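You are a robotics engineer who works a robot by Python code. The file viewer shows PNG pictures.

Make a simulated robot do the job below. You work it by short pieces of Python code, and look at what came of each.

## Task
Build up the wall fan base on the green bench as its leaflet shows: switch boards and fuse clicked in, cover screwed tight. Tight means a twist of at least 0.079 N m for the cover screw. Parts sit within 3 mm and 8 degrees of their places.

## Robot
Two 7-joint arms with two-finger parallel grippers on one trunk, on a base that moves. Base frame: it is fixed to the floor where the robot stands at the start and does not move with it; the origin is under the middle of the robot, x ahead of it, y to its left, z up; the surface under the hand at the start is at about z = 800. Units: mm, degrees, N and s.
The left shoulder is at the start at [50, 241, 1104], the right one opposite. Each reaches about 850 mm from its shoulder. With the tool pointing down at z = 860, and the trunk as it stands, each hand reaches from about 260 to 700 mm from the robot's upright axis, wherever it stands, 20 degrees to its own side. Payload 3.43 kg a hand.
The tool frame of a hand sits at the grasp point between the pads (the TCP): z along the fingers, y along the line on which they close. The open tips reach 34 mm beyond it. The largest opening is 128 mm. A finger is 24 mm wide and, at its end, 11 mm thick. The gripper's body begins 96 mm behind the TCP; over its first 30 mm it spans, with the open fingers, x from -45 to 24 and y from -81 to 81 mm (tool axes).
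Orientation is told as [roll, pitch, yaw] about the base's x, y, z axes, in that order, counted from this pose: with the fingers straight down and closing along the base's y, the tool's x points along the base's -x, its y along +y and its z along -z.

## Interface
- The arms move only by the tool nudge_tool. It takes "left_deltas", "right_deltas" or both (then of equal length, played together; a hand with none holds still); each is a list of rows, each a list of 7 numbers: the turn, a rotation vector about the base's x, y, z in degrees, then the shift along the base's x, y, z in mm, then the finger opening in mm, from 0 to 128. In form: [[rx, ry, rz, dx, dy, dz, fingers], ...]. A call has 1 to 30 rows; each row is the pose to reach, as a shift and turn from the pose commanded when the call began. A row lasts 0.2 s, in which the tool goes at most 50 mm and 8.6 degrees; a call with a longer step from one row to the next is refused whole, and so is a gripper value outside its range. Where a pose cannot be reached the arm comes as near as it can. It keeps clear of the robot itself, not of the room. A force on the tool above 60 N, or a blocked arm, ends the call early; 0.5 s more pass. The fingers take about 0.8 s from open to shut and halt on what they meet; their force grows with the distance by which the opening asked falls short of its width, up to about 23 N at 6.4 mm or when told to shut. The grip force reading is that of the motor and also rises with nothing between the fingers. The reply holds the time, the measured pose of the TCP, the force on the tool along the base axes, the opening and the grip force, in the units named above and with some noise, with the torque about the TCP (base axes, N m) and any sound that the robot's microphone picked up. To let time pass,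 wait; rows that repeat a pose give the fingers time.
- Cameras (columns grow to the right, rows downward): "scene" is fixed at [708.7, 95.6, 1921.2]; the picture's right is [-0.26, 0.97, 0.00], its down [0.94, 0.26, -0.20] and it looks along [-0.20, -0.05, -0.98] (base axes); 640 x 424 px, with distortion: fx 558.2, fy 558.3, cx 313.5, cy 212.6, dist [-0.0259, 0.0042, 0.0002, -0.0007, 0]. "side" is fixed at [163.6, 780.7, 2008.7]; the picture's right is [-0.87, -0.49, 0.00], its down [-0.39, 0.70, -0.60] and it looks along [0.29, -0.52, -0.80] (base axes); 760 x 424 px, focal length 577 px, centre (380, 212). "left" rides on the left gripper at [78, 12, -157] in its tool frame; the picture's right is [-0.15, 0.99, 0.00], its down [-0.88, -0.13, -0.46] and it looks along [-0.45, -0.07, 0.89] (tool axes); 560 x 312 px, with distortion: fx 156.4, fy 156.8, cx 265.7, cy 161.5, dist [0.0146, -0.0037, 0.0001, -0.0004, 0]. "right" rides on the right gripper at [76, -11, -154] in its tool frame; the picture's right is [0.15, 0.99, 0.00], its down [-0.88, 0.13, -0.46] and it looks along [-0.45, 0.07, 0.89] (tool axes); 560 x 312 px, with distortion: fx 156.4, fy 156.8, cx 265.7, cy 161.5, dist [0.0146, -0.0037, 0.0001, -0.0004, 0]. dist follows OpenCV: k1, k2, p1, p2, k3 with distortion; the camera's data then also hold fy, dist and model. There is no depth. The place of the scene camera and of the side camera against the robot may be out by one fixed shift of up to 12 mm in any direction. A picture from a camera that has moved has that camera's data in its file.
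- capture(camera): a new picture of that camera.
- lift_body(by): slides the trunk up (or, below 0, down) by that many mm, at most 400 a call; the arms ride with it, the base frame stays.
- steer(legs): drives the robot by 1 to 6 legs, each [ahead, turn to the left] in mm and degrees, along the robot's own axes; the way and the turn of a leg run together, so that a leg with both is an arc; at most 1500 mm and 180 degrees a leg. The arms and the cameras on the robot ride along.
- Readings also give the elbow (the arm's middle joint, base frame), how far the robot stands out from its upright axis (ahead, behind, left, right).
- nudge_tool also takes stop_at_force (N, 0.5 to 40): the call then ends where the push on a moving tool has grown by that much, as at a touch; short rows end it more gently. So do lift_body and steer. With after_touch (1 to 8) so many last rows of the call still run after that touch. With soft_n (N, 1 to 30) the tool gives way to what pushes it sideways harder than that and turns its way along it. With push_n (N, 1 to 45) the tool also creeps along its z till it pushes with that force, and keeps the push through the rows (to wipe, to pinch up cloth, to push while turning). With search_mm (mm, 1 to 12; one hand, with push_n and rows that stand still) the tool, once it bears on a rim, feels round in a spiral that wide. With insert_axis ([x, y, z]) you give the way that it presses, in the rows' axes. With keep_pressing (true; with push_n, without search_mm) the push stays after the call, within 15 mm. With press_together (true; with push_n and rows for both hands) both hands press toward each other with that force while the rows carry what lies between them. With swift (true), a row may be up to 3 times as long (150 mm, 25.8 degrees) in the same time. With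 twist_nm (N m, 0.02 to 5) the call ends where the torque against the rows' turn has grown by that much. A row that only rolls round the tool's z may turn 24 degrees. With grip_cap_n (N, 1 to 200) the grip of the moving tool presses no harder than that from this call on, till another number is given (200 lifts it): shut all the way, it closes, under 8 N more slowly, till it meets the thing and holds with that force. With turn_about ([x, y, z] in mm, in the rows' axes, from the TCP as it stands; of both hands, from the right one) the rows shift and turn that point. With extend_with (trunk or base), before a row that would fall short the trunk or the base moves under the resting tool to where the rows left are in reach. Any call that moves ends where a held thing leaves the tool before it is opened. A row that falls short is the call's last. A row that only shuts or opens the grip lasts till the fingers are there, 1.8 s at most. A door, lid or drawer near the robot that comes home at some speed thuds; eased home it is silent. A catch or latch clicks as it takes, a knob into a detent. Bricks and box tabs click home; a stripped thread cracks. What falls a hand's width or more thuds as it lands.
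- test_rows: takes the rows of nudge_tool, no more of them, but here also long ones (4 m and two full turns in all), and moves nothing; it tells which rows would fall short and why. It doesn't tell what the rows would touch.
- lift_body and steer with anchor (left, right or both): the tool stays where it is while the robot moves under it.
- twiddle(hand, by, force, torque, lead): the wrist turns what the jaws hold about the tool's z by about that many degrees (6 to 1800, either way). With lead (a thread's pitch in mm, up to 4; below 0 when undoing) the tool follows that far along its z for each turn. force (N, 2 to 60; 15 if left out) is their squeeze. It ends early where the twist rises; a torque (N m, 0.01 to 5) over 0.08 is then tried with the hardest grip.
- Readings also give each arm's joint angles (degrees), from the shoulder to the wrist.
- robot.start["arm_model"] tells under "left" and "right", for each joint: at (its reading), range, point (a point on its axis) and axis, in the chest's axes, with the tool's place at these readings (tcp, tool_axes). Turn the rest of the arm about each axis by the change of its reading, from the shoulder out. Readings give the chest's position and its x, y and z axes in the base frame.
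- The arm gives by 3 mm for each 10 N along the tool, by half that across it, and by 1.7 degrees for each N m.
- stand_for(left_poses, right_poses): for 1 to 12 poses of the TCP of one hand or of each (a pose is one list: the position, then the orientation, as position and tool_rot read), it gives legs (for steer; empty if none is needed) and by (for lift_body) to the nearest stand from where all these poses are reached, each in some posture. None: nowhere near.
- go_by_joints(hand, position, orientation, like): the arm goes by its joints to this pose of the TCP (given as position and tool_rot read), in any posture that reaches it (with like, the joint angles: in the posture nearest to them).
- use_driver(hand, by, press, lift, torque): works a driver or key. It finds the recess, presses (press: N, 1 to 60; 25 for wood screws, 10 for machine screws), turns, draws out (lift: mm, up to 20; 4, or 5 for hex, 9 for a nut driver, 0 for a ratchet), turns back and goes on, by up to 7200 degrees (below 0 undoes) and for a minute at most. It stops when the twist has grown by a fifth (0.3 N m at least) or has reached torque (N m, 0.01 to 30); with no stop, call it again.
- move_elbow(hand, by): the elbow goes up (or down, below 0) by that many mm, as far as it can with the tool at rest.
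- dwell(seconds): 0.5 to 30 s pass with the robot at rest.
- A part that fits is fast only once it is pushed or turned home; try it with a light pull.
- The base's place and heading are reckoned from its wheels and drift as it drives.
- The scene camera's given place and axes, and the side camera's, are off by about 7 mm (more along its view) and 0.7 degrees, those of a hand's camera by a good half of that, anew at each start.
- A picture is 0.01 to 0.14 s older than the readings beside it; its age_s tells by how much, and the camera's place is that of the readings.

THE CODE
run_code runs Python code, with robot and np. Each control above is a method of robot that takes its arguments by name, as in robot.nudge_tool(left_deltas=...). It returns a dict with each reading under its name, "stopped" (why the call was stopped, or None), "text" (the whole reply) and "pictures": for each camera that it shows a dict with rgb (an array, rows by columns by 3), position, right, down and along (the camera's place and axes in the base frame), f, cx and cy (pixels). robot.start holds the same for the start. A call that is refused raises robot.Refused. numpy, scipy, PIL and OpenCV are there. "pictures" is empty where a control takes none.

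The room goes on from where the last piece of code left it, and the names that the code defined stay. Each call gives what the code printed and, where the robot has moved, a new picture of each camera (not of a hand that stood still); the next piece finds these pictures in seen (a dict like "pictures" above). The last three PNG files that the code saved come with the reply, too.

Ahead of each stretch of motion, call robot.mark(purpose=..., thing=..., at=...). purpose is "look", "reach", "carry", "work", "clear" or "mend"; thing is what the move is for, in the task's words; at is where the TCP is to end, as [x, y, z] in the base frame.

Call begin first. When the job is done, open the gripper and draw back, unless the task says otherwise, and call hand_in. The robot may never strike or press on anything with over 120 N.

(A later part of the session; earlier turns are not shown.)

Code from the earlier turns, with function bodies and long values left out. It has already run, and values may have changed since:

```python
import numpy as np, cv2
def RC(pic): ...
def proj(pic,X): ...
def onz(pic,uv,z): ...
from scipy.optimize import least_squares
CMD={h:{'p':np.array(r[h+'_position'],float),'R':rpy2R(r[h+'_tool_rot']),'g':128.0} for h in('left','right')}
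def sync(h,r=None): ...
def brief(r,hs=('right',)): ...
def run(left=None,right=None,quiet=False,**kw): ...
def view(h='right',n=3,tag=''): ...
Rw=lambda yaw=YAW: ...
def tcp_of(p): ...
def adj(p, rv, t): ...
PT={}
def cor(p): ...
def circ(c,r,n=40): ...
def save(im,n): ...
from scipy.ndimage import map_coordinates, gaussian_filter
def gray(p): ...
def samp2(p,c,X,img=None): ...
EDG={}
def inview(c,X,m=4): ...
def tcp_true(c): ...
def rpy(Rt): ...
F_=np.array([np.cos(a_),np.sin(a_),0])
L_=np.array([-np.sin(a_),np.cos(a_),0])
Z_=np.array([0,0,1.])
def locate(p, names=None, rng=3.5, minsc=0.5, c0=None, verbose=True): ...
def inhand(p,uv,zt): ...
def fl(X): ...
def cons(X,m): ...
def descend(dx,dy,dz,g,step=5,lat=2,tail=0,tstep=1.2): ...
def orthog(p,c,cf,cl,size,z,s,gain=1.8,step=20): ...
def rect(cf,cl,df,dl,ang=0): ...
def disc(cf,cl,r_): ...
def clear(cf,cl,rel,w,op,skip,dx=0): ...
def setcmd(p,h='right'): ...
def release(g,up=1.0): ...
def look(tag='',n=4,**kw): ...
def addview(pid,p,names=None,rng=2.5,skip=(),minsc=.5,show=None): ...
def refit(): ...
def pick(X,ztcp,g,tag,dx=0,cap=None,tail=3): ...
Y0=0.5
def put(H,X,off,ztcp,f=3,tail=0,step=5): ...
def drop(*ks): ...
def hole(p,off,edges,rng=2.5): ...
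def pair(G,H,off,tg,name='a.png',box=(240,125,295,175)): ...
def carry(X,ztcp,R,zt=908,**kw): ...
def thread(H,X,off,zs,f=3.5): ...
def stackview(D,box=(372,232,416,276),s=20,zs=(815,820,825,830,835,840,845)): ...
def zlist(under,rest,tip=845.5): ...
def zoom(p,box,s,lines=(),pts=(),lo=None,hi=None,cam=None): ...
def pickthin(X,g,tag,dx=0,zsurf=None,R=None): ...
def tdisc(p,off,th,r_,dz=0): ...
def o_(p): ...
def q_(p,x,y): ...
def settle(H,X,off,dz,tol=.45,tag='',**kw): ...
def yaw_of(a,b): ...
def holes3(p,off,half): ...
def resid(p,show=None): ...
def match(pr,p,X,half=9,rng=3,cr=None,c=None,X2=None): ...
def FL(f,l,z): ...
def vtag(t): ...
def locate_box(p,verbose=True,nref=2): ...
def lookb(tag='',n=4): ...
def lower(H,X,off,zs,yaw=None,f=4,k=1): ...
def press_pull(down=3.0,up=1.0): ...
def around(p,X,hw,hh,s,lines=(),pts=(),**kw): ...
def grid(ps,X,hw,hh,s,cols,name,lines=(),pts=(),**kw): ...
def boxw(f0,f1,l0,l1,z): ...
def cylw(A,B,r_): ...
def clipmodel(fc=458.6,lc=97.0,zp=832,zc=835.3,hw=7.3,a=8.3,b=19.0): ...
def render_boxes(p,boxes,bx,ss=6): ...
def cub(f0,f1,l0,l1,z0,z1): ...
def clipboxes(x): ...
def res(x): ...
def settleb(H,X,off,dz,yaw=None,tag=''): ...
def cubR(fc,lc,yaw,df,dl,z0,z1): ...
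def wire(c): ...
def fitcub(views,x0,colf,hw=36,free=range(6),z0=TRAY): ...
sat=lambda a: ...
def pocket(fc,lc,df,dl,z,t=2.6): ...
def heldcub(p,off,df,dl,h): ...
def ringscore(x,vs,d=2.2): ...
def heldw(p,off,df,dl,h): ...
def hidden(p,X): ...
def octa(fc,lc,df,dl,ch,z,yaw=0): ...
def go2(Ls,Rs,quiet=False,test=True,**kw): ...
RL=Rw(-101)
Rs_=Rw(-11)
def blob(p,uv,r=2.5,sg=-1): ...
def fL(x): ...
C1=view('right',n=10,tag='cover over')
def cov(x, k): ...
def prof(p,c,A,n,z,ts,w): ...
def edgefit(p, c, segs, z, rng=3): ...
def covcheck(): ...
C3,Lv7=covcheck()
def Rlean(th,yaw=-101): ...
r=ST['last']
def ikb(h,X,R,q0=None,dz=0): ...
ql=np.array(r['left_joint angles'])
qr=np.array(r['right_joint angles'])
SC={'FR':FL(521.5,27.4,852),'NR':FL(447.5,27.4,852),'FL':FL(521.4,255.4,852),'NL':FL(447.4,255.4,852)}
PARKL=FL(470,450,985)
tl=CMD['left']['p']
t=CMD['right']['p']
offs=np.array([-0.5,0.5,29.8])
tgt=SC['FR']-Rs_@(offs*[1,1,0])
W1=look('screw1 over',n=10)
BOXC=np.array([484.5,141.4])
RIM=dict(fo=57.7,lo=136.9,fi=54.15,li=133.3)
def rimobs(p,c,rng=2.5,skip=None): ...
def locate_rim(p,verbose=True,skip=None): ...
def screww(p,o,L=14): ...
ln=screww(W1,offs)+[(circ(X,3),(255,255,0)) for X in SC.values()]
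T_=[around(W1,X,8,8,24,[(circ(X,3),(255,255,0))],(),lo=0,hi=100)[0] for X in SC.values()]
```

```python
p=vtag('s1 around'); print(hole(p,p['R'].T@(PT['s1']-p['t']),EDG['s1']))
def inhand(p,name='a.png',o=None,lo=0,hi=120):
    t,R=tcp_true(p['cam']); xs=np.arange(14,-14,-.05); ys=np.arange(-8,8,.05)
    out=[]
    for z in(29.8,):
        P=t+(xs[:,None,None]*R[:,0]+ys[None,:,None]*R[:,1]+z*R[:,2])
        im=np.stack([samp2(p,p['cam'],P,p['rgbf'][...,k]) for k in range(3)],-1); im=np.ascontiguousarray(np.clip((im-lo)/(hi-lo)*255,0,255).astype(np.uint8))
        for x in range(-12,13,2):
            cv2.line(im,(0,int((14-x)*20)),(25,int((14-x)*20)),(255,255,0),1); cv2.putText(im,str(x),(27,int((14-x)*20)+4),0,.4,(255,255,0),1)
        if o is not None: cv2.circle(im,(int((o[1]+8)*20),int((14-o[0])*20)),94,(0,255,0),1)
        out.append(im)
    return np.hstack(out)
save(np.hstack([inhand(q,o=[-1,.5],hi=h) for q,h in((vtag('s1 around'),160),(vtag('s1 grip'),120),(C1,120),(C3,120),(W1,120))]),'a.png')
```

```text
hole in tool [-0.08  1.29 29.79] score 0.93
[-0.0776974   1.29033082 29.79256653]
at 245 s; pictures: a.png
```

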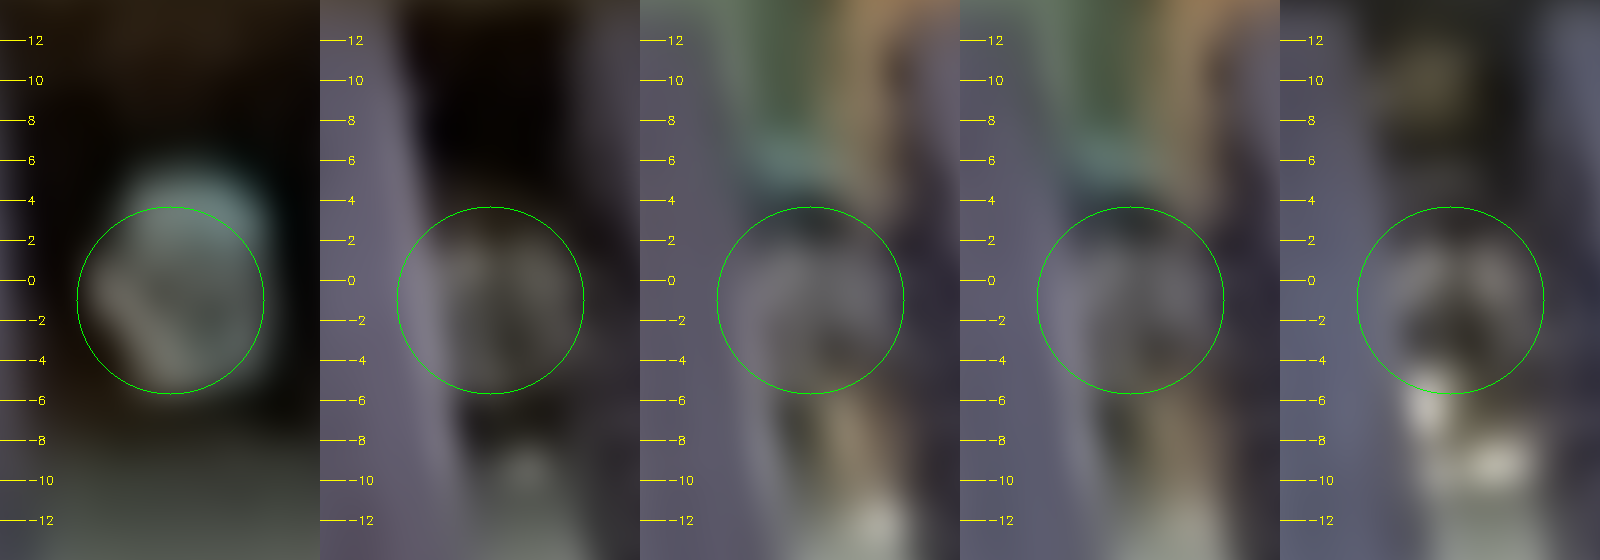

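```python
offs=np.array([-0.9,0.5,29.8]); AIM={k:X+FL(-.3,.1,0) for k,X in SC.items()}
def rimlook(tag,n=8):
    p=view(n=n,tag=tag); locate_rim(p); p['t']=p['t']-[0,0,.8]; setcmd(p); return p
W1=rimlook('screw1 over')
def tipof(p,o): return p['t']+p['R']@(o+[0,0,16])
d=AIM['FR']-tipof(W1,offs); print(fl(d))
zs=[904,902,900.5,899,897.5,896,894.5,893,891.5,890,888.5,887]
r=run(right=[[0,0,0,d[0],d[1],z-W1['t'][2],0] for z in zs],stop_at_force=3)
W2=rimlook('screw1 down'); print(fl(tipof(W2,offs)))
save(inhand(W2,o=offs),'a.png')
```

```text
locR [520.74  25.92 907.09] [  0.34   0.04 -11.2 ] {(0, -1, 'o'): (15, 0.06), (0, 1, 'o'): (12, 0.06), (1, -1, 'o'): (6, -0.05), (1, 1, 'o'): (6, -0.03)} | read [520.7  25.1 905.3]
[-0.40478022  0.80895234 -8.49540327]
t=247.2 stopped=None
 right p=[516.9, -74.4, 888.7] rot=[0.3, 0.0, -11.1] F=[0.2, -0.9, 2.7] T=[-0.04, 0.01, -0.01] open=8.0 grip=22.9 q=[82, 41, -77, 124, -91, 99, -78]
 | right joints allow a turn about the tool's z of: [250.0, -90.0]
locR [520.31  25.82 889.35] [  0.35  -0.07 -11.27] {(0, -1, 'o'): (15, 0.01), (0, 1, 'o'): (12, 0.0), (1, -1, 'o'): (5, -0.08), (1, 1, 'o'): (6, -0.05)} | read [520.8  26.3 887.5]
[521.27118246  26.59147304 842.75104578]
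at 247 s; pictures: scene, right, side, a.png
```

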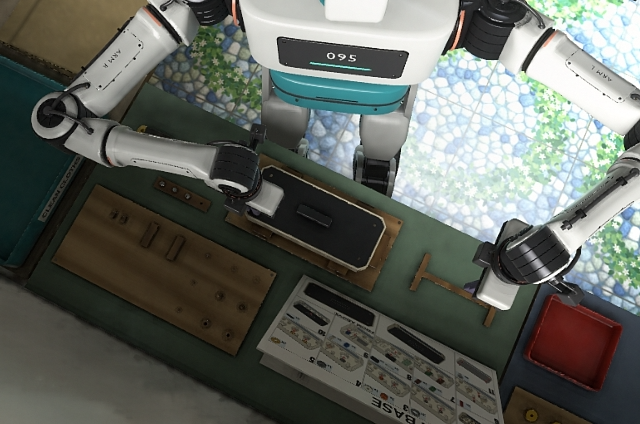

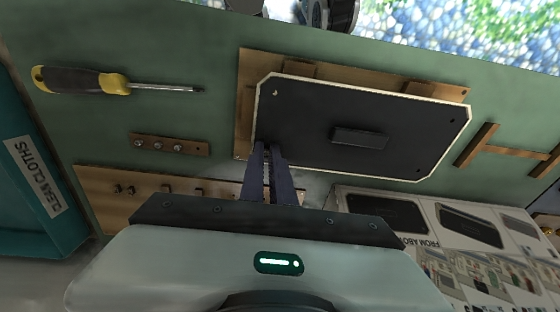

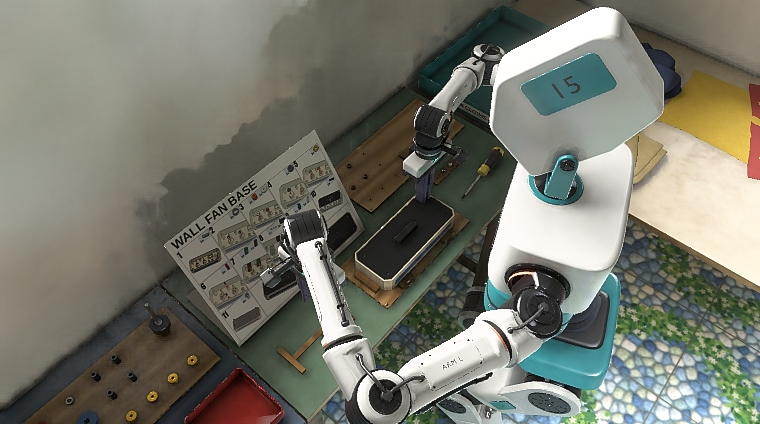

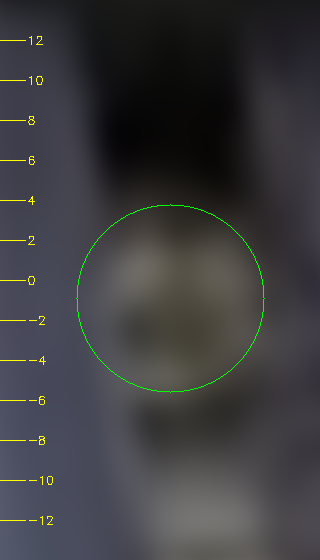

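```python
robot.mark(purpose='clear',thing='cover screw',at=(CMD['right']['p']+[0,0,20]).round(1).tolist())
release(16,up=2.0)
W3=rimlook('screw1 free'); save(inhand(W3,o=offs),'b.png')
def torack(k):
    s_=PT[k]-Rs_@[0,Y0,0]
    robot.mark(purpose='reach',thing='cover screw',at=[round(s_[0],1),round(s_[1],1),844])
    carry(s_,856,Rs_,zt=908,g=17)
    p=look(k+' hover',n=8); o=hole(p,p['R'].T@(PT[k]-p['t']),EDG[k]); return p,o
S2,o=torack('s2')
grid([S2],SC['FR'],20,16,20,1,'a.png',lines=[circ(SC['FR']+[0,0,z],4.7) for z in(0,6.8)],lo=0,hi=160)
```

```text
locR [520.31  25.81 889.32] [  0.35  -0.07 -11.26] {(0, -1, 'o'): (15, -0.0), (0, 1, 'o'): (11, 0.01), (1, -1, 'o'): (4, -0.1), (1, 1, 'o'): (6, -0.04)} | read [520.8  26.2 887.4]
rows 7 leaflet clearance 115.8
t=250.6 stopped=None
 right p=[524.6, -213.4, 855.8] rot=[0.3, 0.0, -11.1] F=[0.1, 1.5, 0.4] T=[0.05, 0.0, 0.02] open=16.1 grip=0.1 q=[76, 70, -76, 131, -94, 93, -101]
 | right joints allow a turn about the tool's z of: [270.0, -70.0]
loc [ 522.84 -213.26  858.2 ] [  0.3   -0.05 -11.2 ] n 2 med 0.11 bad [] | read [ 523.3 -213.4  857.6] cmd [ 522. -217.  856.]
hole in tool [ 0.17 -3.67 44.28] score 0.53
[(364, 133)]
at 251 s; pictures: scene, right, side, b.png, a.png
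```

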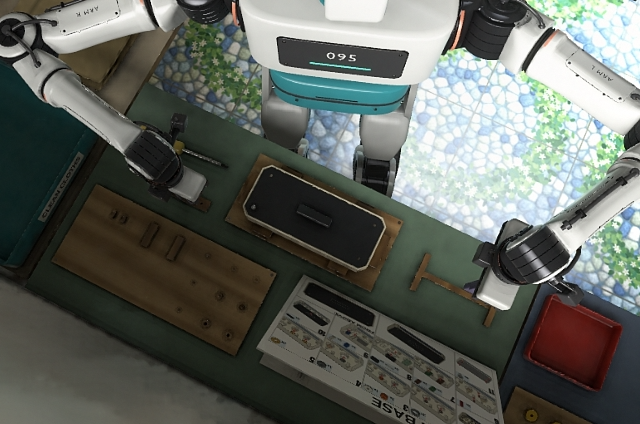

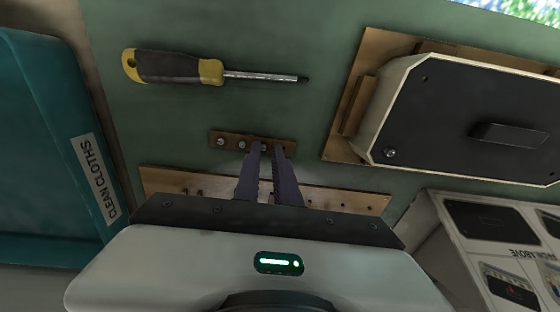

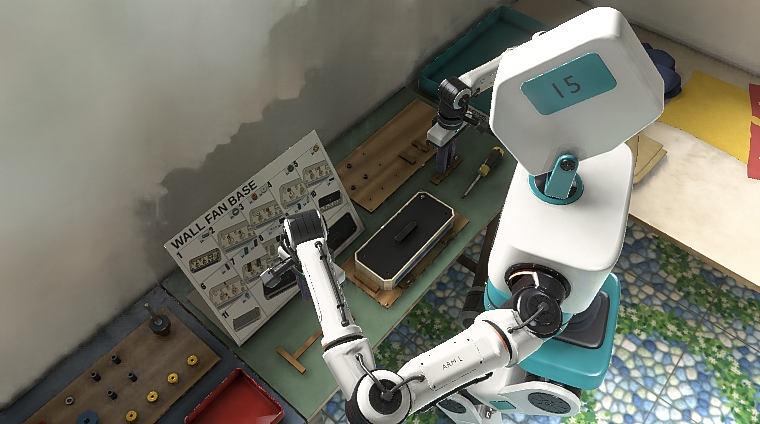

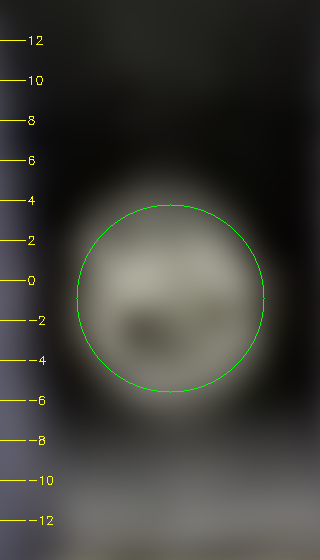

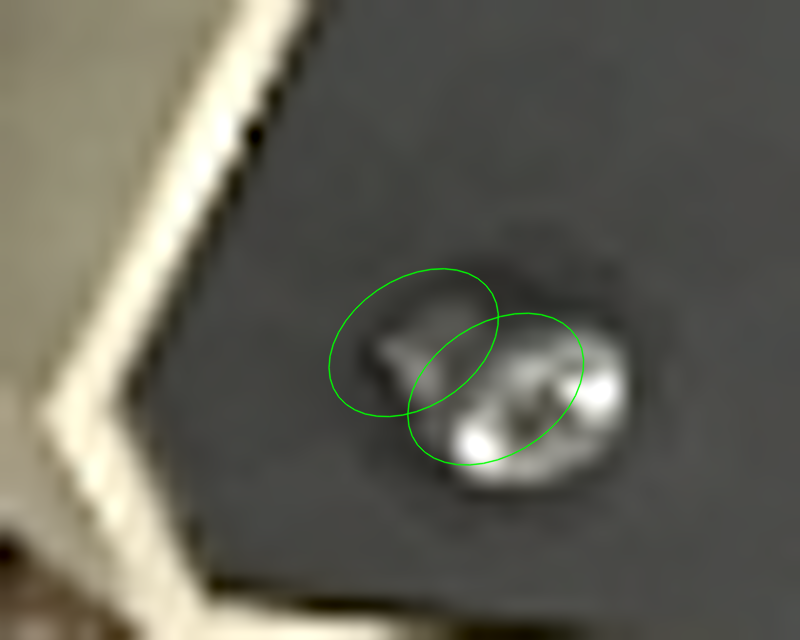

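```python
def gripscrew(k,p,o):
    X=p['t']+p['R']@o; d=X-p['R']@[0.6,Y0,0]-p['t']; dz=843.7-p['t'][2]
    r=run(right=[[0,0,0,d[0]*a,d[1]*a,dz*b,17] for a,b in((.6,.15),(1,.35),(1,.6),(1,.82),(1,1))],stop_at_force=4,quiet=True)
    if r['stopped']: brief(r); return None,None
    q=view(n=8,tag=k+' around'); q['cam']=cor(q); q['t'],q['R']=tcp_true(q['cam']); q['cam']['position']=q['cam']['position']+[0,0,843.7-q['t'][2]]; q['t'][2]=843.7
    o=hole(q,np.array([0.6,Y0,29.8]),EDG[k],3); b=q['R']@[0,o[1]-Y0,0]
    r=run(right=[[0,0,0,*b,14],[0,0,0,*b,0],[0,0,0,*b,0]])
    g=view(n=8,tag=k+' grip'); g['cam']=cor(g); oo=np.array([o[0]-.75,Y0,29.8])
    save(np.hstack([inhand(q,o=o-[.75,0,0],hi=160),inhand(g,o=oo)]),'a.png'); drop(k)
    return g,oo
G2,offs=gripscrew('s2',S2,o); print(offs)
```

```text
hole in tool [ 0.09  1.79 29.81] score 0.92
t=253.0 stopped=None
 right p=[521.4, -218.6, 840.7] rot=[0.2, 0.0, -11.1] F=[0.0, -0.5, 0.3] T=[0.0, 0.01, -0.01] open=8.1 grip=22.5 q=[74, 71, -78, 131, -96, 91, -102]
 | left_mean force: [-0.06, -0.35, -0.02] | right_mean force: [-0.08, -0.37, 0.01] | right joints allow a turn about the tool's z of: [270.0, -70.0]
[-0.66011741  0.5        29.8       ]
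at 253 s; pictures: scene, right, side, a.png
```

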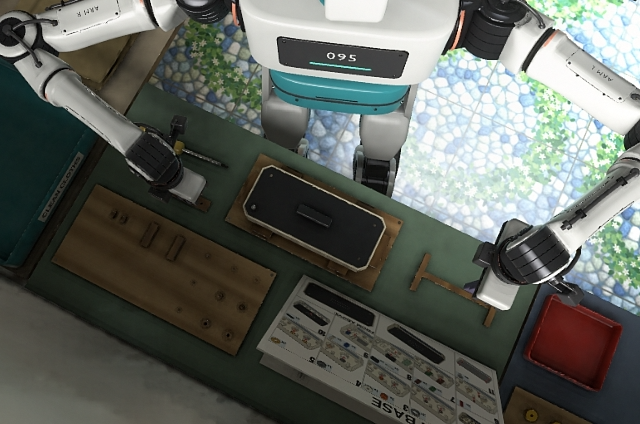

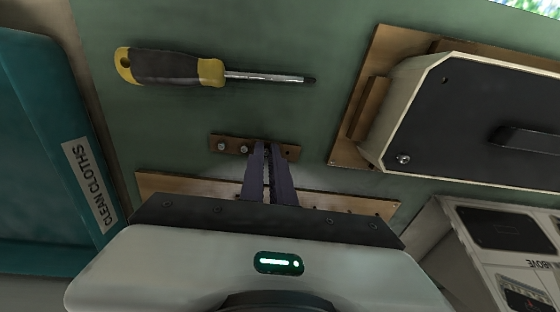

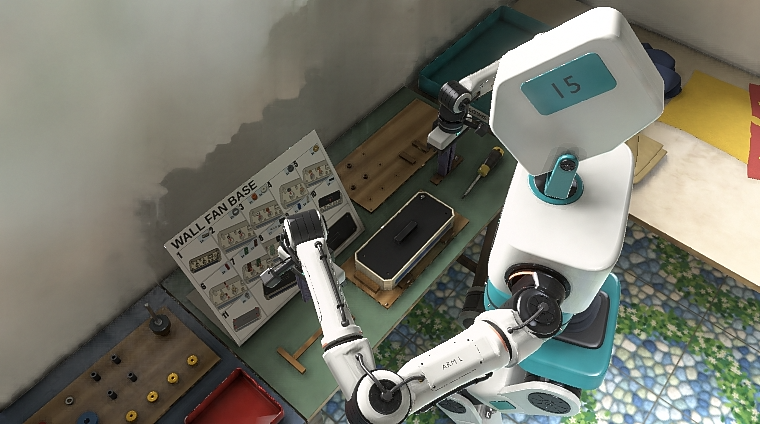

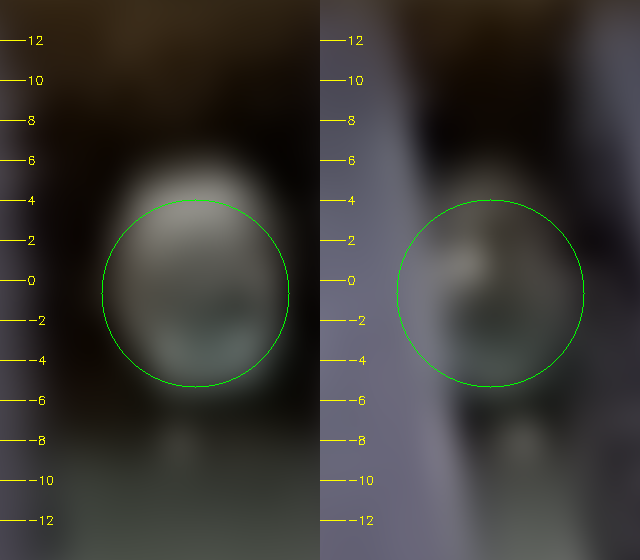

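```python
for q in (dict(vtag('s1 around')),dict(vtag('s1 grip')),dict(S2),dict(G2)): locate_rim(q)
locate(G2,names=['s3','s4'])
```

```text
locR [553.38 -85.47 843.69] [  0.32  -0.06 -11.24] {(0, -1, 'o'): (8, -0.02), (0, 1, 'o'): (15, -0.01), (1, -1, 'i'): (6, -0.0)} | read [553.4 -84.6 843. ]
locR [552.66 -83.81 843.64] [  0.35  -0.12 -11.23] {(0, -1, 'o'): (8, -0.0), (0, 1, 'o'): (15, 0.01), (1, -1, 'i'): (6, 0.0)} | read [553.5 -84.4 842.9]
locR [ 553.45 -111.47  857.45] [  0.3   -0.05 -11.34] {(0, -1, 'o'): (8, -0.01), (0, 1, 'o'): (15, -0.02), (1, -1, 'i'): (6, -0.03)} | read [ 554.4 -109.6  857.6]
locR [ 553.09 -116.01  842.86] [  0.25  -0.04 -11.35] {(0, -1, 'o'): (6, -0.05), (0, 1, 'o'): (15, -0.05), (1, -1, 'i'): (6, -0.0)} | read [ 553.6 -114.7  841.9]
loc [ 521.64 -217.76  842.81] [  0.23  -0.04 -11.19] n 2 med 0.09 bad [] | read [ 521.5 -218.3  841.9] cmd [ 522.8 -215.9  843.7]
at 253 s; pictures: none, as the robot has not moved
```

```python
offs=np.array([-0.1,0.5,28.9]); CMD['right']['p']=G2['t'].copy()
def overhole(k,o,tag):
    tgt=AIM[k]-Rs_@(o*[1,1,0])
    robot.mark(purpose='carry',thing='cover screw',at=[round(tgt[0],1),round(tgt[1],1),889])
    carry(tgt,873.5+o[2],Rs_,zt=924,blend=18)
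    p=rimlook(tag); print('to go',fl(AIM[k]-tipof(p,o)).round(2))
    ln=screww(p,o,11)+[(circ(X,3),(255,255,0)) for X in SC.values()]
    grid([p],SC[k]+[0,0,10],16,16,20,1,'a.png',lines=ln,lo=0,hi=120)
    return p
W1=overhole('NL',offs,'screw2 over')
```

```text
rows 15 leaflet clearance 110.4
t=256.5 stopped=None
 right p=[488.9, 165.3, 900.6] rot=[0.3, 0.0, -11.1] F=[-0.1, 0.0, -0.3] T=[-0.01, -0.02, 0.04] open=8.1 grip=23.6 q=[91, -4, -85, 89, -89, 95, -67]
 | right joints allow a turn about the tool's z of: [240.0, -100.0]
locR [448.68 253.47 901.38] [  0.35  -0.02 -11.33] {(0, -1, 'i'): (15, -0.01), (0, 1, 'o'): (5, 0.01), (1, -1, 'o'): (6, -0.02)} | read [448.8 255.4 901.4]
to go [-1.7   1.26 -3.69]
[(250, 132)]
at 256 s; pictures: scene, right, side, a.png
```

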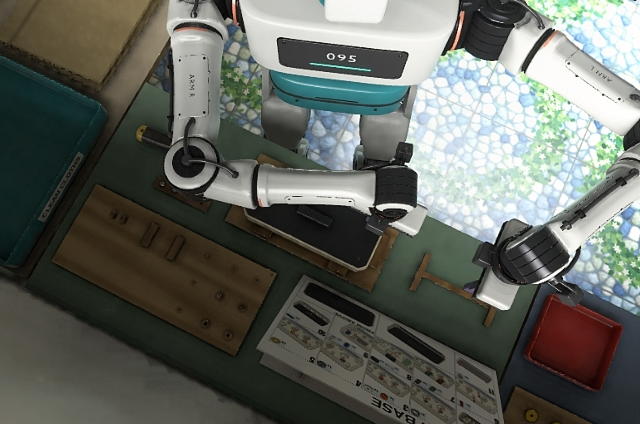

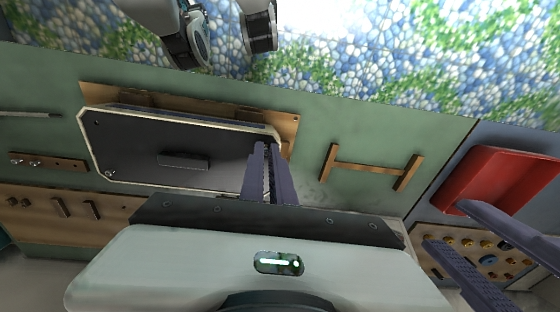

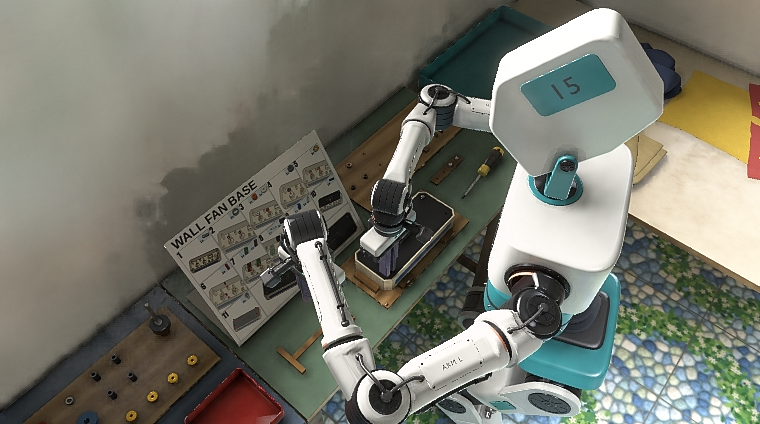

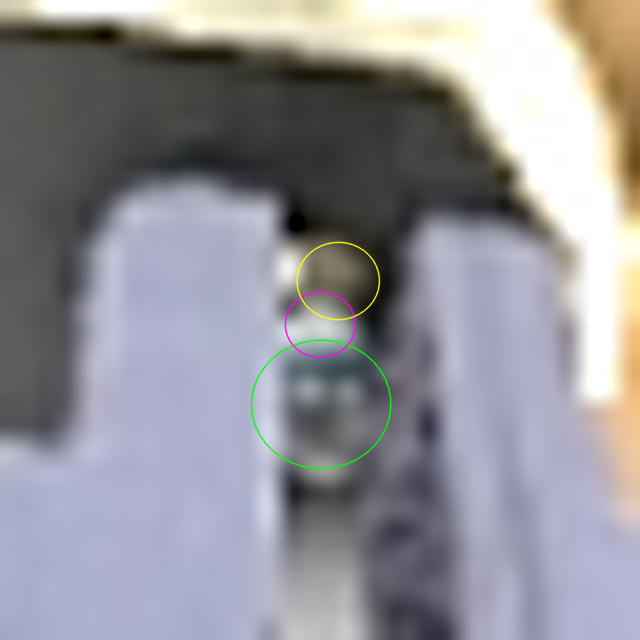

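```python
RIM.update(co=126.7,ci=123.3); ZR=852.3
def rimobs(p,c,rng=2.5,skip=None):
    obs=[]; cp=fl(c['position']); img=p['rgbf'].mean(2); C0=FL(BOXC[0],BOXC[1],ZR); segs=[]
    for sg in(-1,1):
        segs+=[(sg*F_,RIM['fo'],RIM['fi'],C0+L_*u,6,('f',sg)) for u in np.arange(-112,113,14)]
        segs+=[(sg*L_,RIM['lo'],RIM['li'],C0+F_*u,4,('l',sg)) for u in np.arange(-36,37,8)]
        for s2 in(-1,1):
            n=(sg*F_+s2*L_)/2**.5; m=FL(sg*49,s2*128.3,0); tv=m-(m@n)*n
            segs+=[(n,RIM['co'],RIM['ci'],C0+tv+np.cross(Z_,n)*u,2.5,('c',sg,s2)) for u in(-4.5,0,4.5)]
    for n,o_,i_,B,w,nm in segs:
        outside=(c['position']-C0)@n>(o_+i_)/2
        kind,dd,pol=('i',i_,1) if outside else ('o',o_,-1)
        A=B+n*dd; tn=np.cross(Z_,n)
        if not inview(c,A,6) or (p['hand']=='right' and any(hidden(p,A+tn*u) for u in(-w,0,w))) or (skip and skip(A)): continue
        ts=np.arange(-rng,rng+.01,.1); P=A+ts[:,None,None]*n+np.linspace(-w,w,7)[None,:,None]*tn
        v=samp2(p,c,P,img).mean(1); g=pol*np.gradient(gaussian_filter(v,2,mode='nearest')); j=np.argmax(g)
        if 0<j<len(ts)-1 and g[j]>1.0: obs.append((A,n,proj(c,A+n*ts[j]),nm+(kind,)))
    return obs
def locate_rim(p,verbose=True,skip=None,base=None):
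    base=base or cor(p); c=base; ez=RC(base)@Z_
    for rng in(3.5,1.5):
        obs=rimobs(p,c,rng,skip); U=np.array([o[2] for o in obs]); A=np.array([o[0] for o in obs]); N=np.array([o[1] for o in obs])
        def f(x):
            cc=adj(base,x[:3],x[3:]); e=((onz(cc,U,ZR)-A)*N).sum(1)/.3; yw=x[:3]@ez
            return np.r_[np.sign(e)*np.sqrt(4*np.log1p(e*e/2)),(x[:3]-yw*ez)/.05,yw/.4,(x[3:]-(x[3:]@ez)*ez)/2.5,x[3:]@ez/.8]
        s=least_squares(f,np.zeros(6),loss='soft_l1',f_scale=50); s=least_squares(f,s.x); c=adj(base,s.x[:3],s.x[3:])
    e=((onz(c,U,ZR)-A)*N).sum(1); p['cam']=c
    if p['hand']=='right': p['t'],p['R']=tcp_true(c)
    if verbose: print('locR',fl(p['t']).round(2),rpy(p['R']).round(2),' '.join('%s:%d/%.2f'%(''.join(map(str,k)),sum(o[3]==k for o in obs),np.median([x for o,x in zip(obs,e) if o[3]==k])) for k in sorted(set(o[3] for o in obs))),'| read',fl(tcp_of(p)[0]).round(1))
    return p
def rimlook(tag,n=8):
    p=view(n=n,tag=tag); locate_rim(p); setcmd(p); return p
for tg in('screw1 over','screw1 free','s2 hover','screw2 over'): locate_rim(dict(vtag(tg)))
```

```text
locR [520.79  26.03 906.41] [  0.31   0.06 -11.2 ] c-1-1o:3/0.79 c-11o:3/0.88 c11o:3/0.90 f-1o:17/-0.01 f1o:13/0.10 l-1o:10/-0.11 l1o:10/-0.11 | read [520.7  25.1 905.3]
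locR [520.37  25.87 888.64] [  0.33  -0.05 -11.25] c-1-1o:3/0.81 c-11o:3/0.90 c11o:3/0.90 f-1o:17/0.01 f1o:13/-0.00 l-1o:8/-0.10 l1o:10/-0.10 | read [520.8  26.2 887.4]
locR [ 553.37 -111.36  856.82] [  0.21  -0.04 -11.38] c-1-1i:3/0.91 c1-1i:3/0.92 c11o:2/0.22 f-1o:9/-0.14 f1o:17/-0.06 l-1i:10/-0.06 | read [ 554.4 -109.6  857.6]
locR [448.59 253.98 900.96] [  0.34   0.03 -11.34] c-1-1o:3/0.40 c-11i:2/-0.43 c1-1o:3/0.98 f-1i:17/0.02 f1o:7/0.10 l-1o:10/-0.13 | read [448.8 255.4 901.4]
at 256 s; pictures: none, as the robot has not moved
```

```python
RIM.update(co=127.6,ci=124.2,lo=136.8)
for tg in('screw1 over','screw1 free','s2 hover'): locate_rim(dict(vtag(tg)))
W1=rimlook('screw2 over',10); print('to go',fl(AIM['NL']-tipof(W1,offs)).round(2))
ln=screww(W1,offs,11)+[(circ(X,3),(255,255,0)) for X in SC.values()]+[(octa(*BOXC,108.3,266.6,11.8,ZR),(255,0,0))]
grid([W1],SC['NL']+[0,0,10],24,24,18,1,'a.png',lines=ln,lo=0,hi=160)
```

```text
locR [520.71  26.01 906.47] [  0.3    0.05 -11.22] c-1-1o:3/-0.09 c-11o:3/0.00 c11o:3/0.09 f-1o:17/-0.01 f1o:13/0.02 l-1o:10/-0.02 l1o:10/-0.01 | read [520.7  25.1 905.3]
locR [520.3   25.86 888.68] [  0.32  -0.05 -11.27] c-1-1o:3/-0.08 c-11o:3/-0.01 c11o:3/-0.01 f-1o:17/0.01 f1o:13/0.00 l-1o:8/-0.03 l1o:10/-0.01 | read [520.8  26.2 887.4]
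locR [ 553.46 -111.45  856.85] [  0.25  -0.04 -11.34] c-1-1i:3/0.09 c1-1i:3/0.09 c11o:2/0.09 f-1o:9/-0.05 f1o:17/-0.03 l-1i:10/-0.01 | read [ 554.4 -109.6  857.6]
locR [448.58 254.11 901.21] [  0.36   0.05 -11.38] c-1-1o:3/-0.40 c-11i:2/-0.99 c1-1o:3/0.17 f-1i:17/0.05 f1o:7/0.01 l-1o:10/-0.03 | read [448.8 255.4 901.4]
to go [-1.54  0.61 -4.31]
[(242, 124)]
at 256 s; pictures: a.png
```

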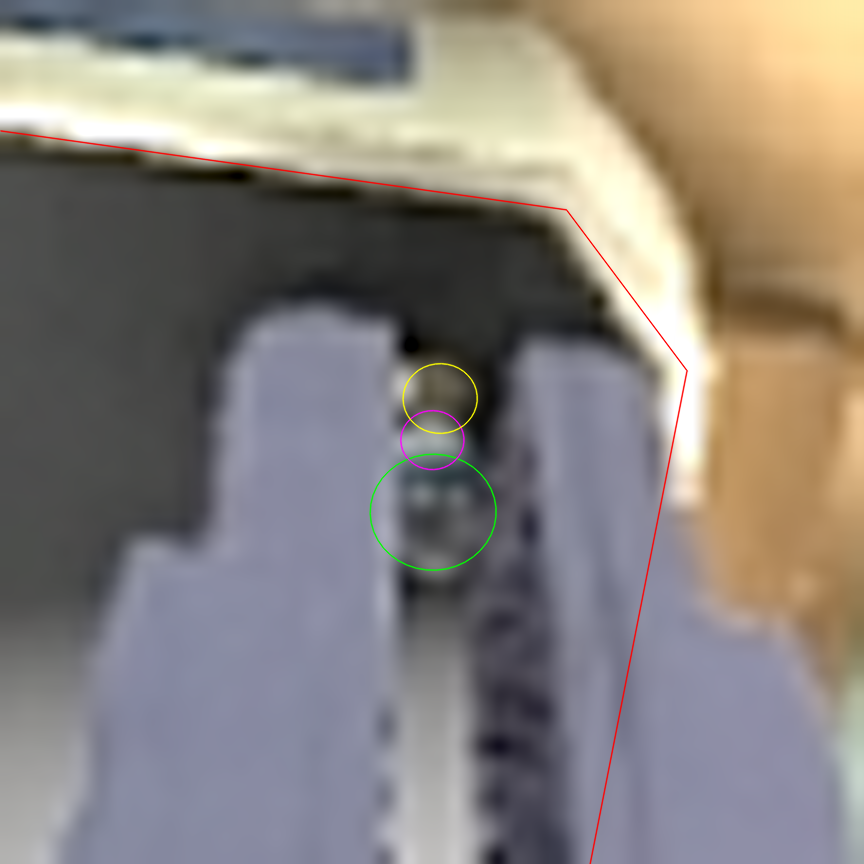

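```python
def insert(p,d,o,tag):
    z0=p['t'][2]; zb=857.3+o[2]
    zs=[z0-.3,z0-1]+list(np.arange(z0-2.5,zb-1.3,-1.6))
    r=run(right=[[0,0,0,d[0],d[1],z-z0,0] for z in zs],stop_at_force=3)
    q=rimlook(tag); print('head at',fl(q['t']+q['R']@o).round(2)); save(inhand(q,o=o),'a.png'); return q
W2=insert(W1,FL(-1.85,-0.1,0),offs,'screw2 down')
```

```text
t=259.4 stopped=stopped in row 11 (right hand): the force on the tool changed by as much as was asked; the commanded pose now lies on the row's line, as far along as the tool got
 right p=[487.0, 163.9, 887.5] rot=[0.3, 0.0, -11.1] F=[-0.2, -0.5, 0.4] T=[0.05, -0.01, 0.0] open=8.1 grip=22.6 q=[90, -4, -86, 90, -90, 94, -66]
 | right joints allow a turn about the tool's z of: [240.0, -100.0] | stopped in row 11 (right hand): the force on the tool changed by as much as was asked; the commanded pose now lies on the row's line, as far along as the tool got
locR [447.61 253.6  886.51] [  0.28   0.02 -11.54] c-1-1o:3/-0.50 c1-1o:3/0.11 f-1i:17/0.01 f1o:1/-0.08 l-1o:10/-0.01 | read [446.  254.  887.8]
head at [447.71 254.24 857.61]
at 259 s; pictures: scene, right, side, a.png
```

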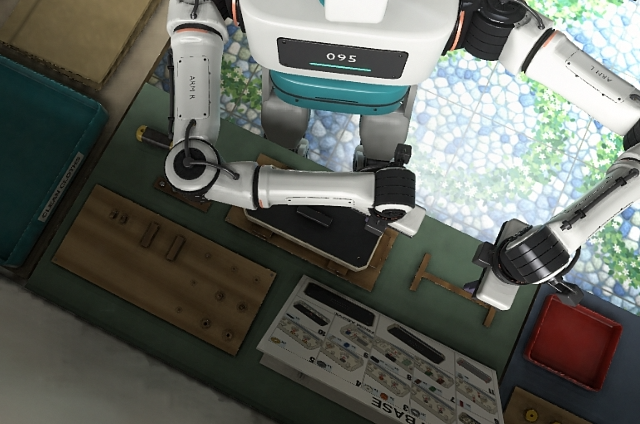

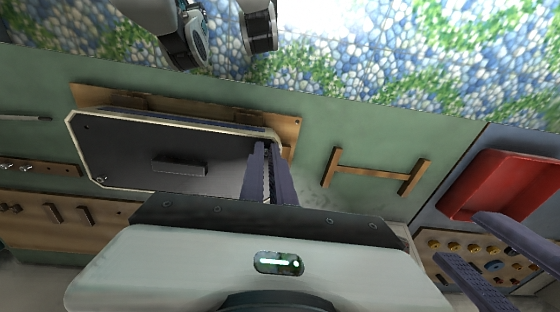

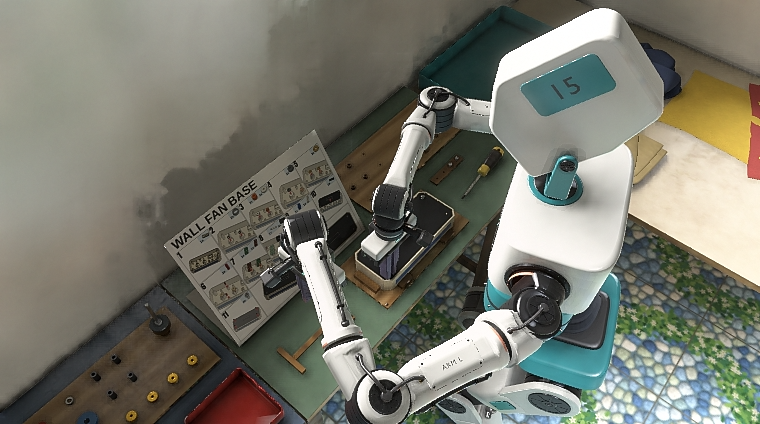

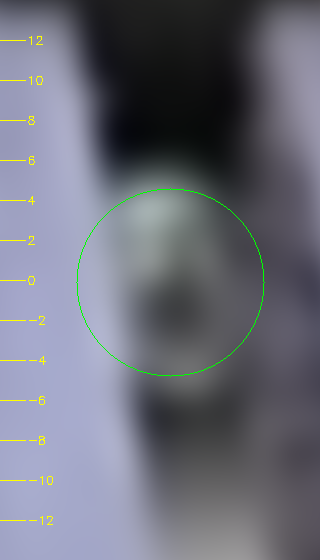

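```python
robot.mark(purpose='clear',thing='cover screw',at=(CMD['right']['p']+[0,0,25]).round(1).tolist())
release(16,up=1.5)
W3=view(n=8,tag='screw2 free'); W3['cam']=cor(W3); save(inhand(W3,o=offs),'b.png')
def torack(k):
    s_=PT[k]-Rs_@[0,Y0,0]
    robot.mark(purpose='reach',thing='cover screw',at=[round(s_[0],1),round(s_[1],1),844])
    carry(s_,857,Rs_,zt=915,g=17,blend=20)
    p=view(n=8,tag=k+' hover'); locate_rim(p); setcmd(p)
    o=hole(p,p['R'].T@(PT[k]-p['t']),EDG[k],4); return p,o
S3,o=torack('s3')
save(np.hstack([around(S3,X,20,16,14,ln_,(),lo=0,hi=160)[0] for X,ln_ in((S3['t']+S3['R']@o,[circ(S3['t']+S3['R']@o,4.7)]),(SC['FR'],[circ(SC['FR']+[0,0,z],4.7) for z in(0,6.8)]))]),'a.png')
```

```text
rows 16 leaflet clearance 109.3
t=264.0 stopped=None
 right p=[516.4, -246.4, 859.0] rot=[0.2, -0.1, -11.1] F=[1.2, 0.4, -0.5] T=[0.01, -0.03, 0.0] open=16.1 grip=0.1 q=[77, 78, -78, 132, -92, 92, -106]
 | right joints allow a turn about the tool's z of: [270.0, -60.0]
locR [ 552.22 -144.71  859.09] [  0.15  -0.11 -11.42] c-1-1i:3/0.10 c1-1i:3/0.11 f-1o:7/0.00 f1o:16/-0.01 l-1i:10/-0.04 | read [ 553.2 -142.8  860.2]
hole in tool [-0.28 -0.39 45.24] score 0.82
at 264 s; pictures: scene, right, side, b.png, a.png
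```

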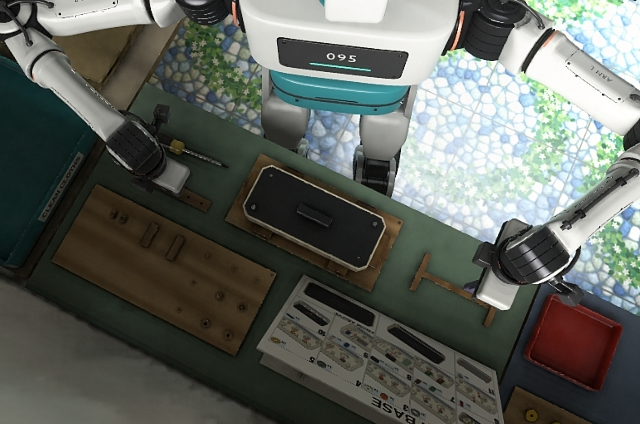

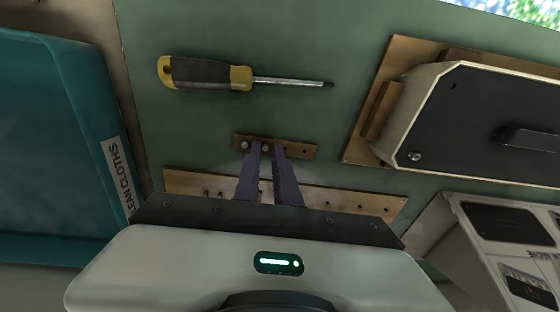

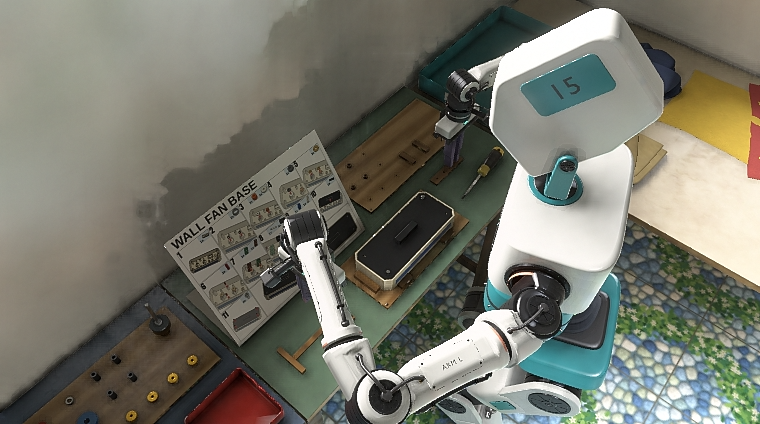

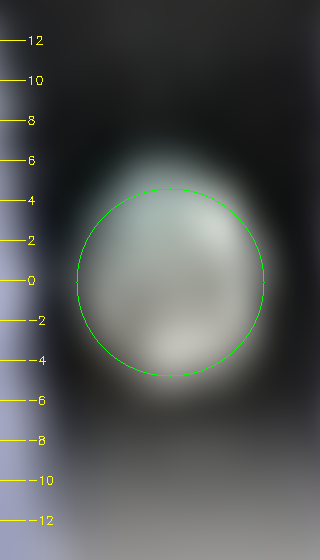

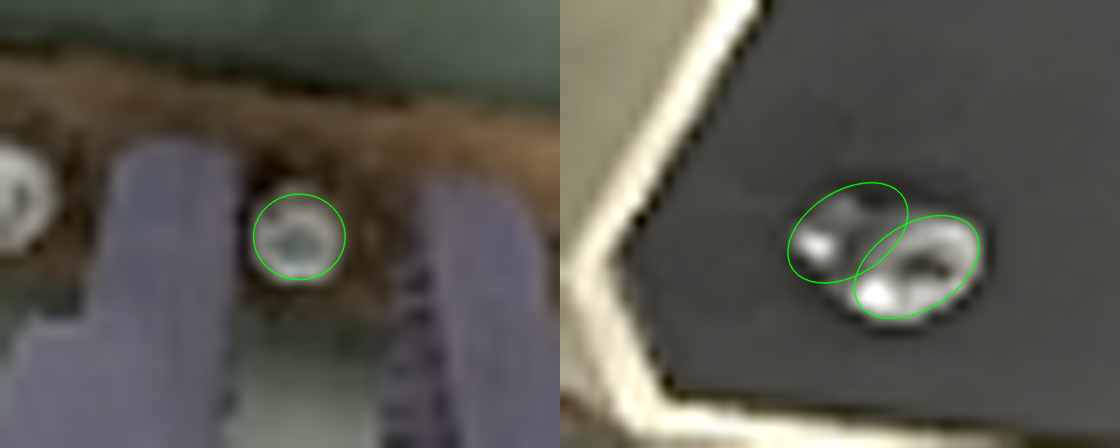

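```python
G3,offs=gripscrew('s3',S3,o)
if G3 is not None:
    locate_rim(G3); dz=843.65-G3['t'][2]; offs=offs+[dz*.42,0,-dz]; print(offs); setcmd(G3)
    import shutil; shutil.copy('a.png','b.png')
    W1=overhole('FL',offs,'screw3 over')
```

```text
hole in tool [ 0.    0.21 29.8 ] score 0.9
t=266.6 stopped=None
 right p=[514.2, -246.7, 843.4] rot=[0.2, -0.2, -11.1] F=[-0.2, -0.1, -1.1] T=[-0.03, -0.02, 0.01] open=8.2 grip=22.9 q=[75, 78, -79, 132, -95, 89, -106]
 | left_mean force: [0.07, 0.35, -0.21] | right_mean force: [-0.11, -0.12, 0.39] | right joints allow a turn about the tool's z of: [270.0, -60.0]
locR [ 551.45 -145.16  843.53] [  0.14  -0.16 -11.44] c-1-1i:3/0.10 c1-1i:3/-0.01 f-1o:5/-0.10 f1o:14/-0.00 l-1i:10/-0.01 | read [ 552.5 -143.5  843.3]
[-0.69902028  0.5        29.67896693]
rows 16 leaflet clearance 82.0
t=270.2 stopped=None
 right p=[561.2, 152.8, 901.6] rot=[0.2, -0.2, -11.1] F=[1.1, -0.1, 0.9] T=[0.01, -0.02, -0.02] open=8.2 grip=23.2 q=[91, -2, -84, 78, -90, 96, -80]
 | right joints allow a turn about the tool's z of: [250.0, -90.0]
locR [522.77 257.54 902.33] [  0.13  -0.05 -11.49] c-1-1o:3/-0.11 c-11o:3/-0.09 c1-1o:3/0.08 f-1o:17/0.10 f1o:14/0.09 l-1o:10/-0.02 l1o:9/-0.10 | read [523.1 256.8 902.6]
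to go [-2.41 -2.64 -4.65]
[(247, 131)]
at 270 s; pictures: scene, right, side, b.png, a.png
```

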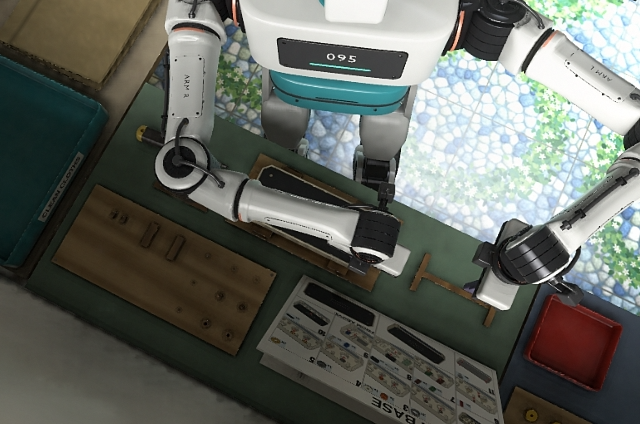

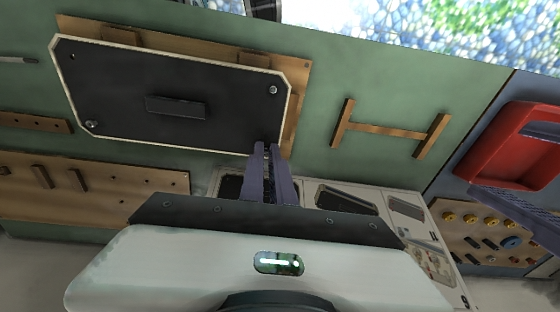

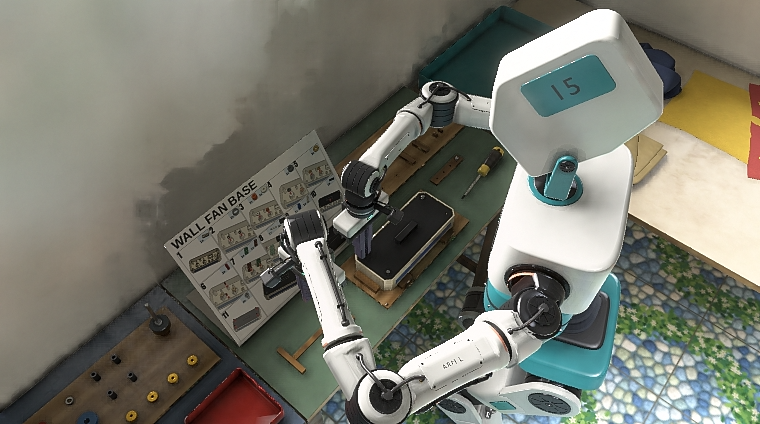

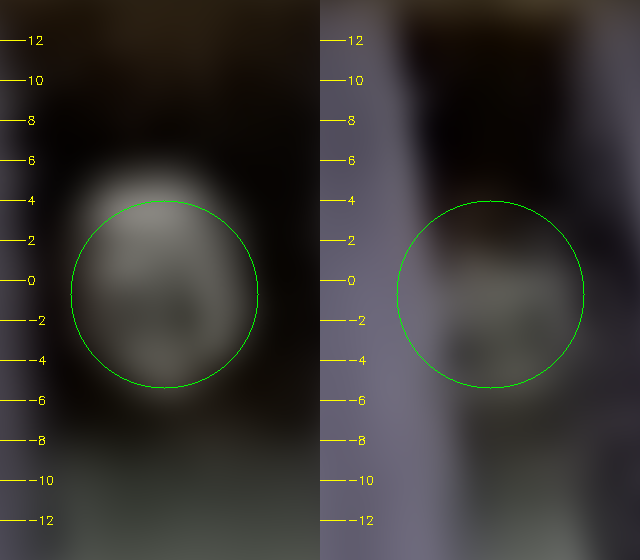

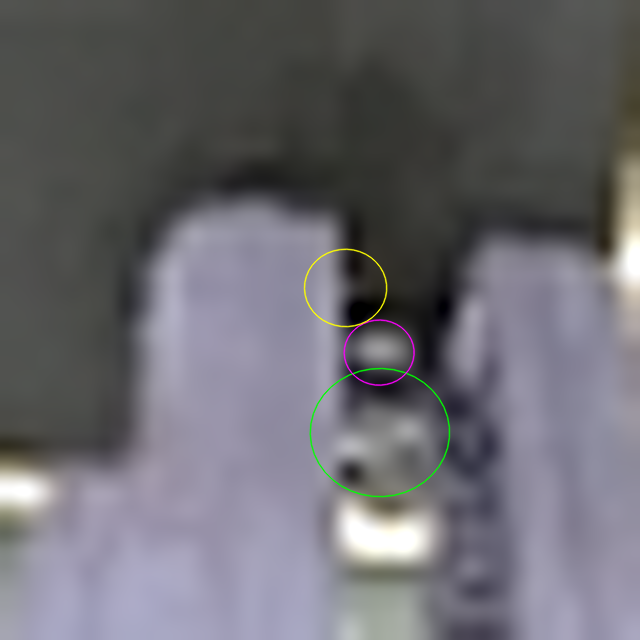

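```python
d=AIM['FL']-tipof(W1,offs)
run(right=[[0,0,0,d[0]*.6,d[1]*.6,-.6,0],[0,0,0,d[0],d[1],-1.5,0]],quiet=True)
W1=rimlook('screw3 near'); print('to go',fl(AIM['FL']-tipof(W1,offs)).round(2))
grid([W1],SC['FL']+[0,0,10],16,16,20,1,'b.png',lines=screww(W1,offs,11)+[(circ(X,3),(255,255,0)) for X in SC.values()],lo=0,hi=100)
grid([W1],SC['NL']+[0,0,3],12,12,20,1,'c.png',lines=[circ(SC['NL']+[0,0,6.8],4.7)],lo=0,hi=160)
```

```text
locR [520.24 254.87 900.2 ] [  0.13  -0.06 -11.48] c-1-1o:3/-0.09 c-11o:3/-0.12 c1-1o:3/0.11 f-1o:17/0.10 f1o:14/0.10 l-1o:10/-0.08 l1o:9/-0.03 | read [520.3 254.1 900.4]
to go [ 0.11  0.04 -2.53]
[(249, 133)]
[(261, 80)]
at 271 s; pictures: scene, side, b.png, c.png
```

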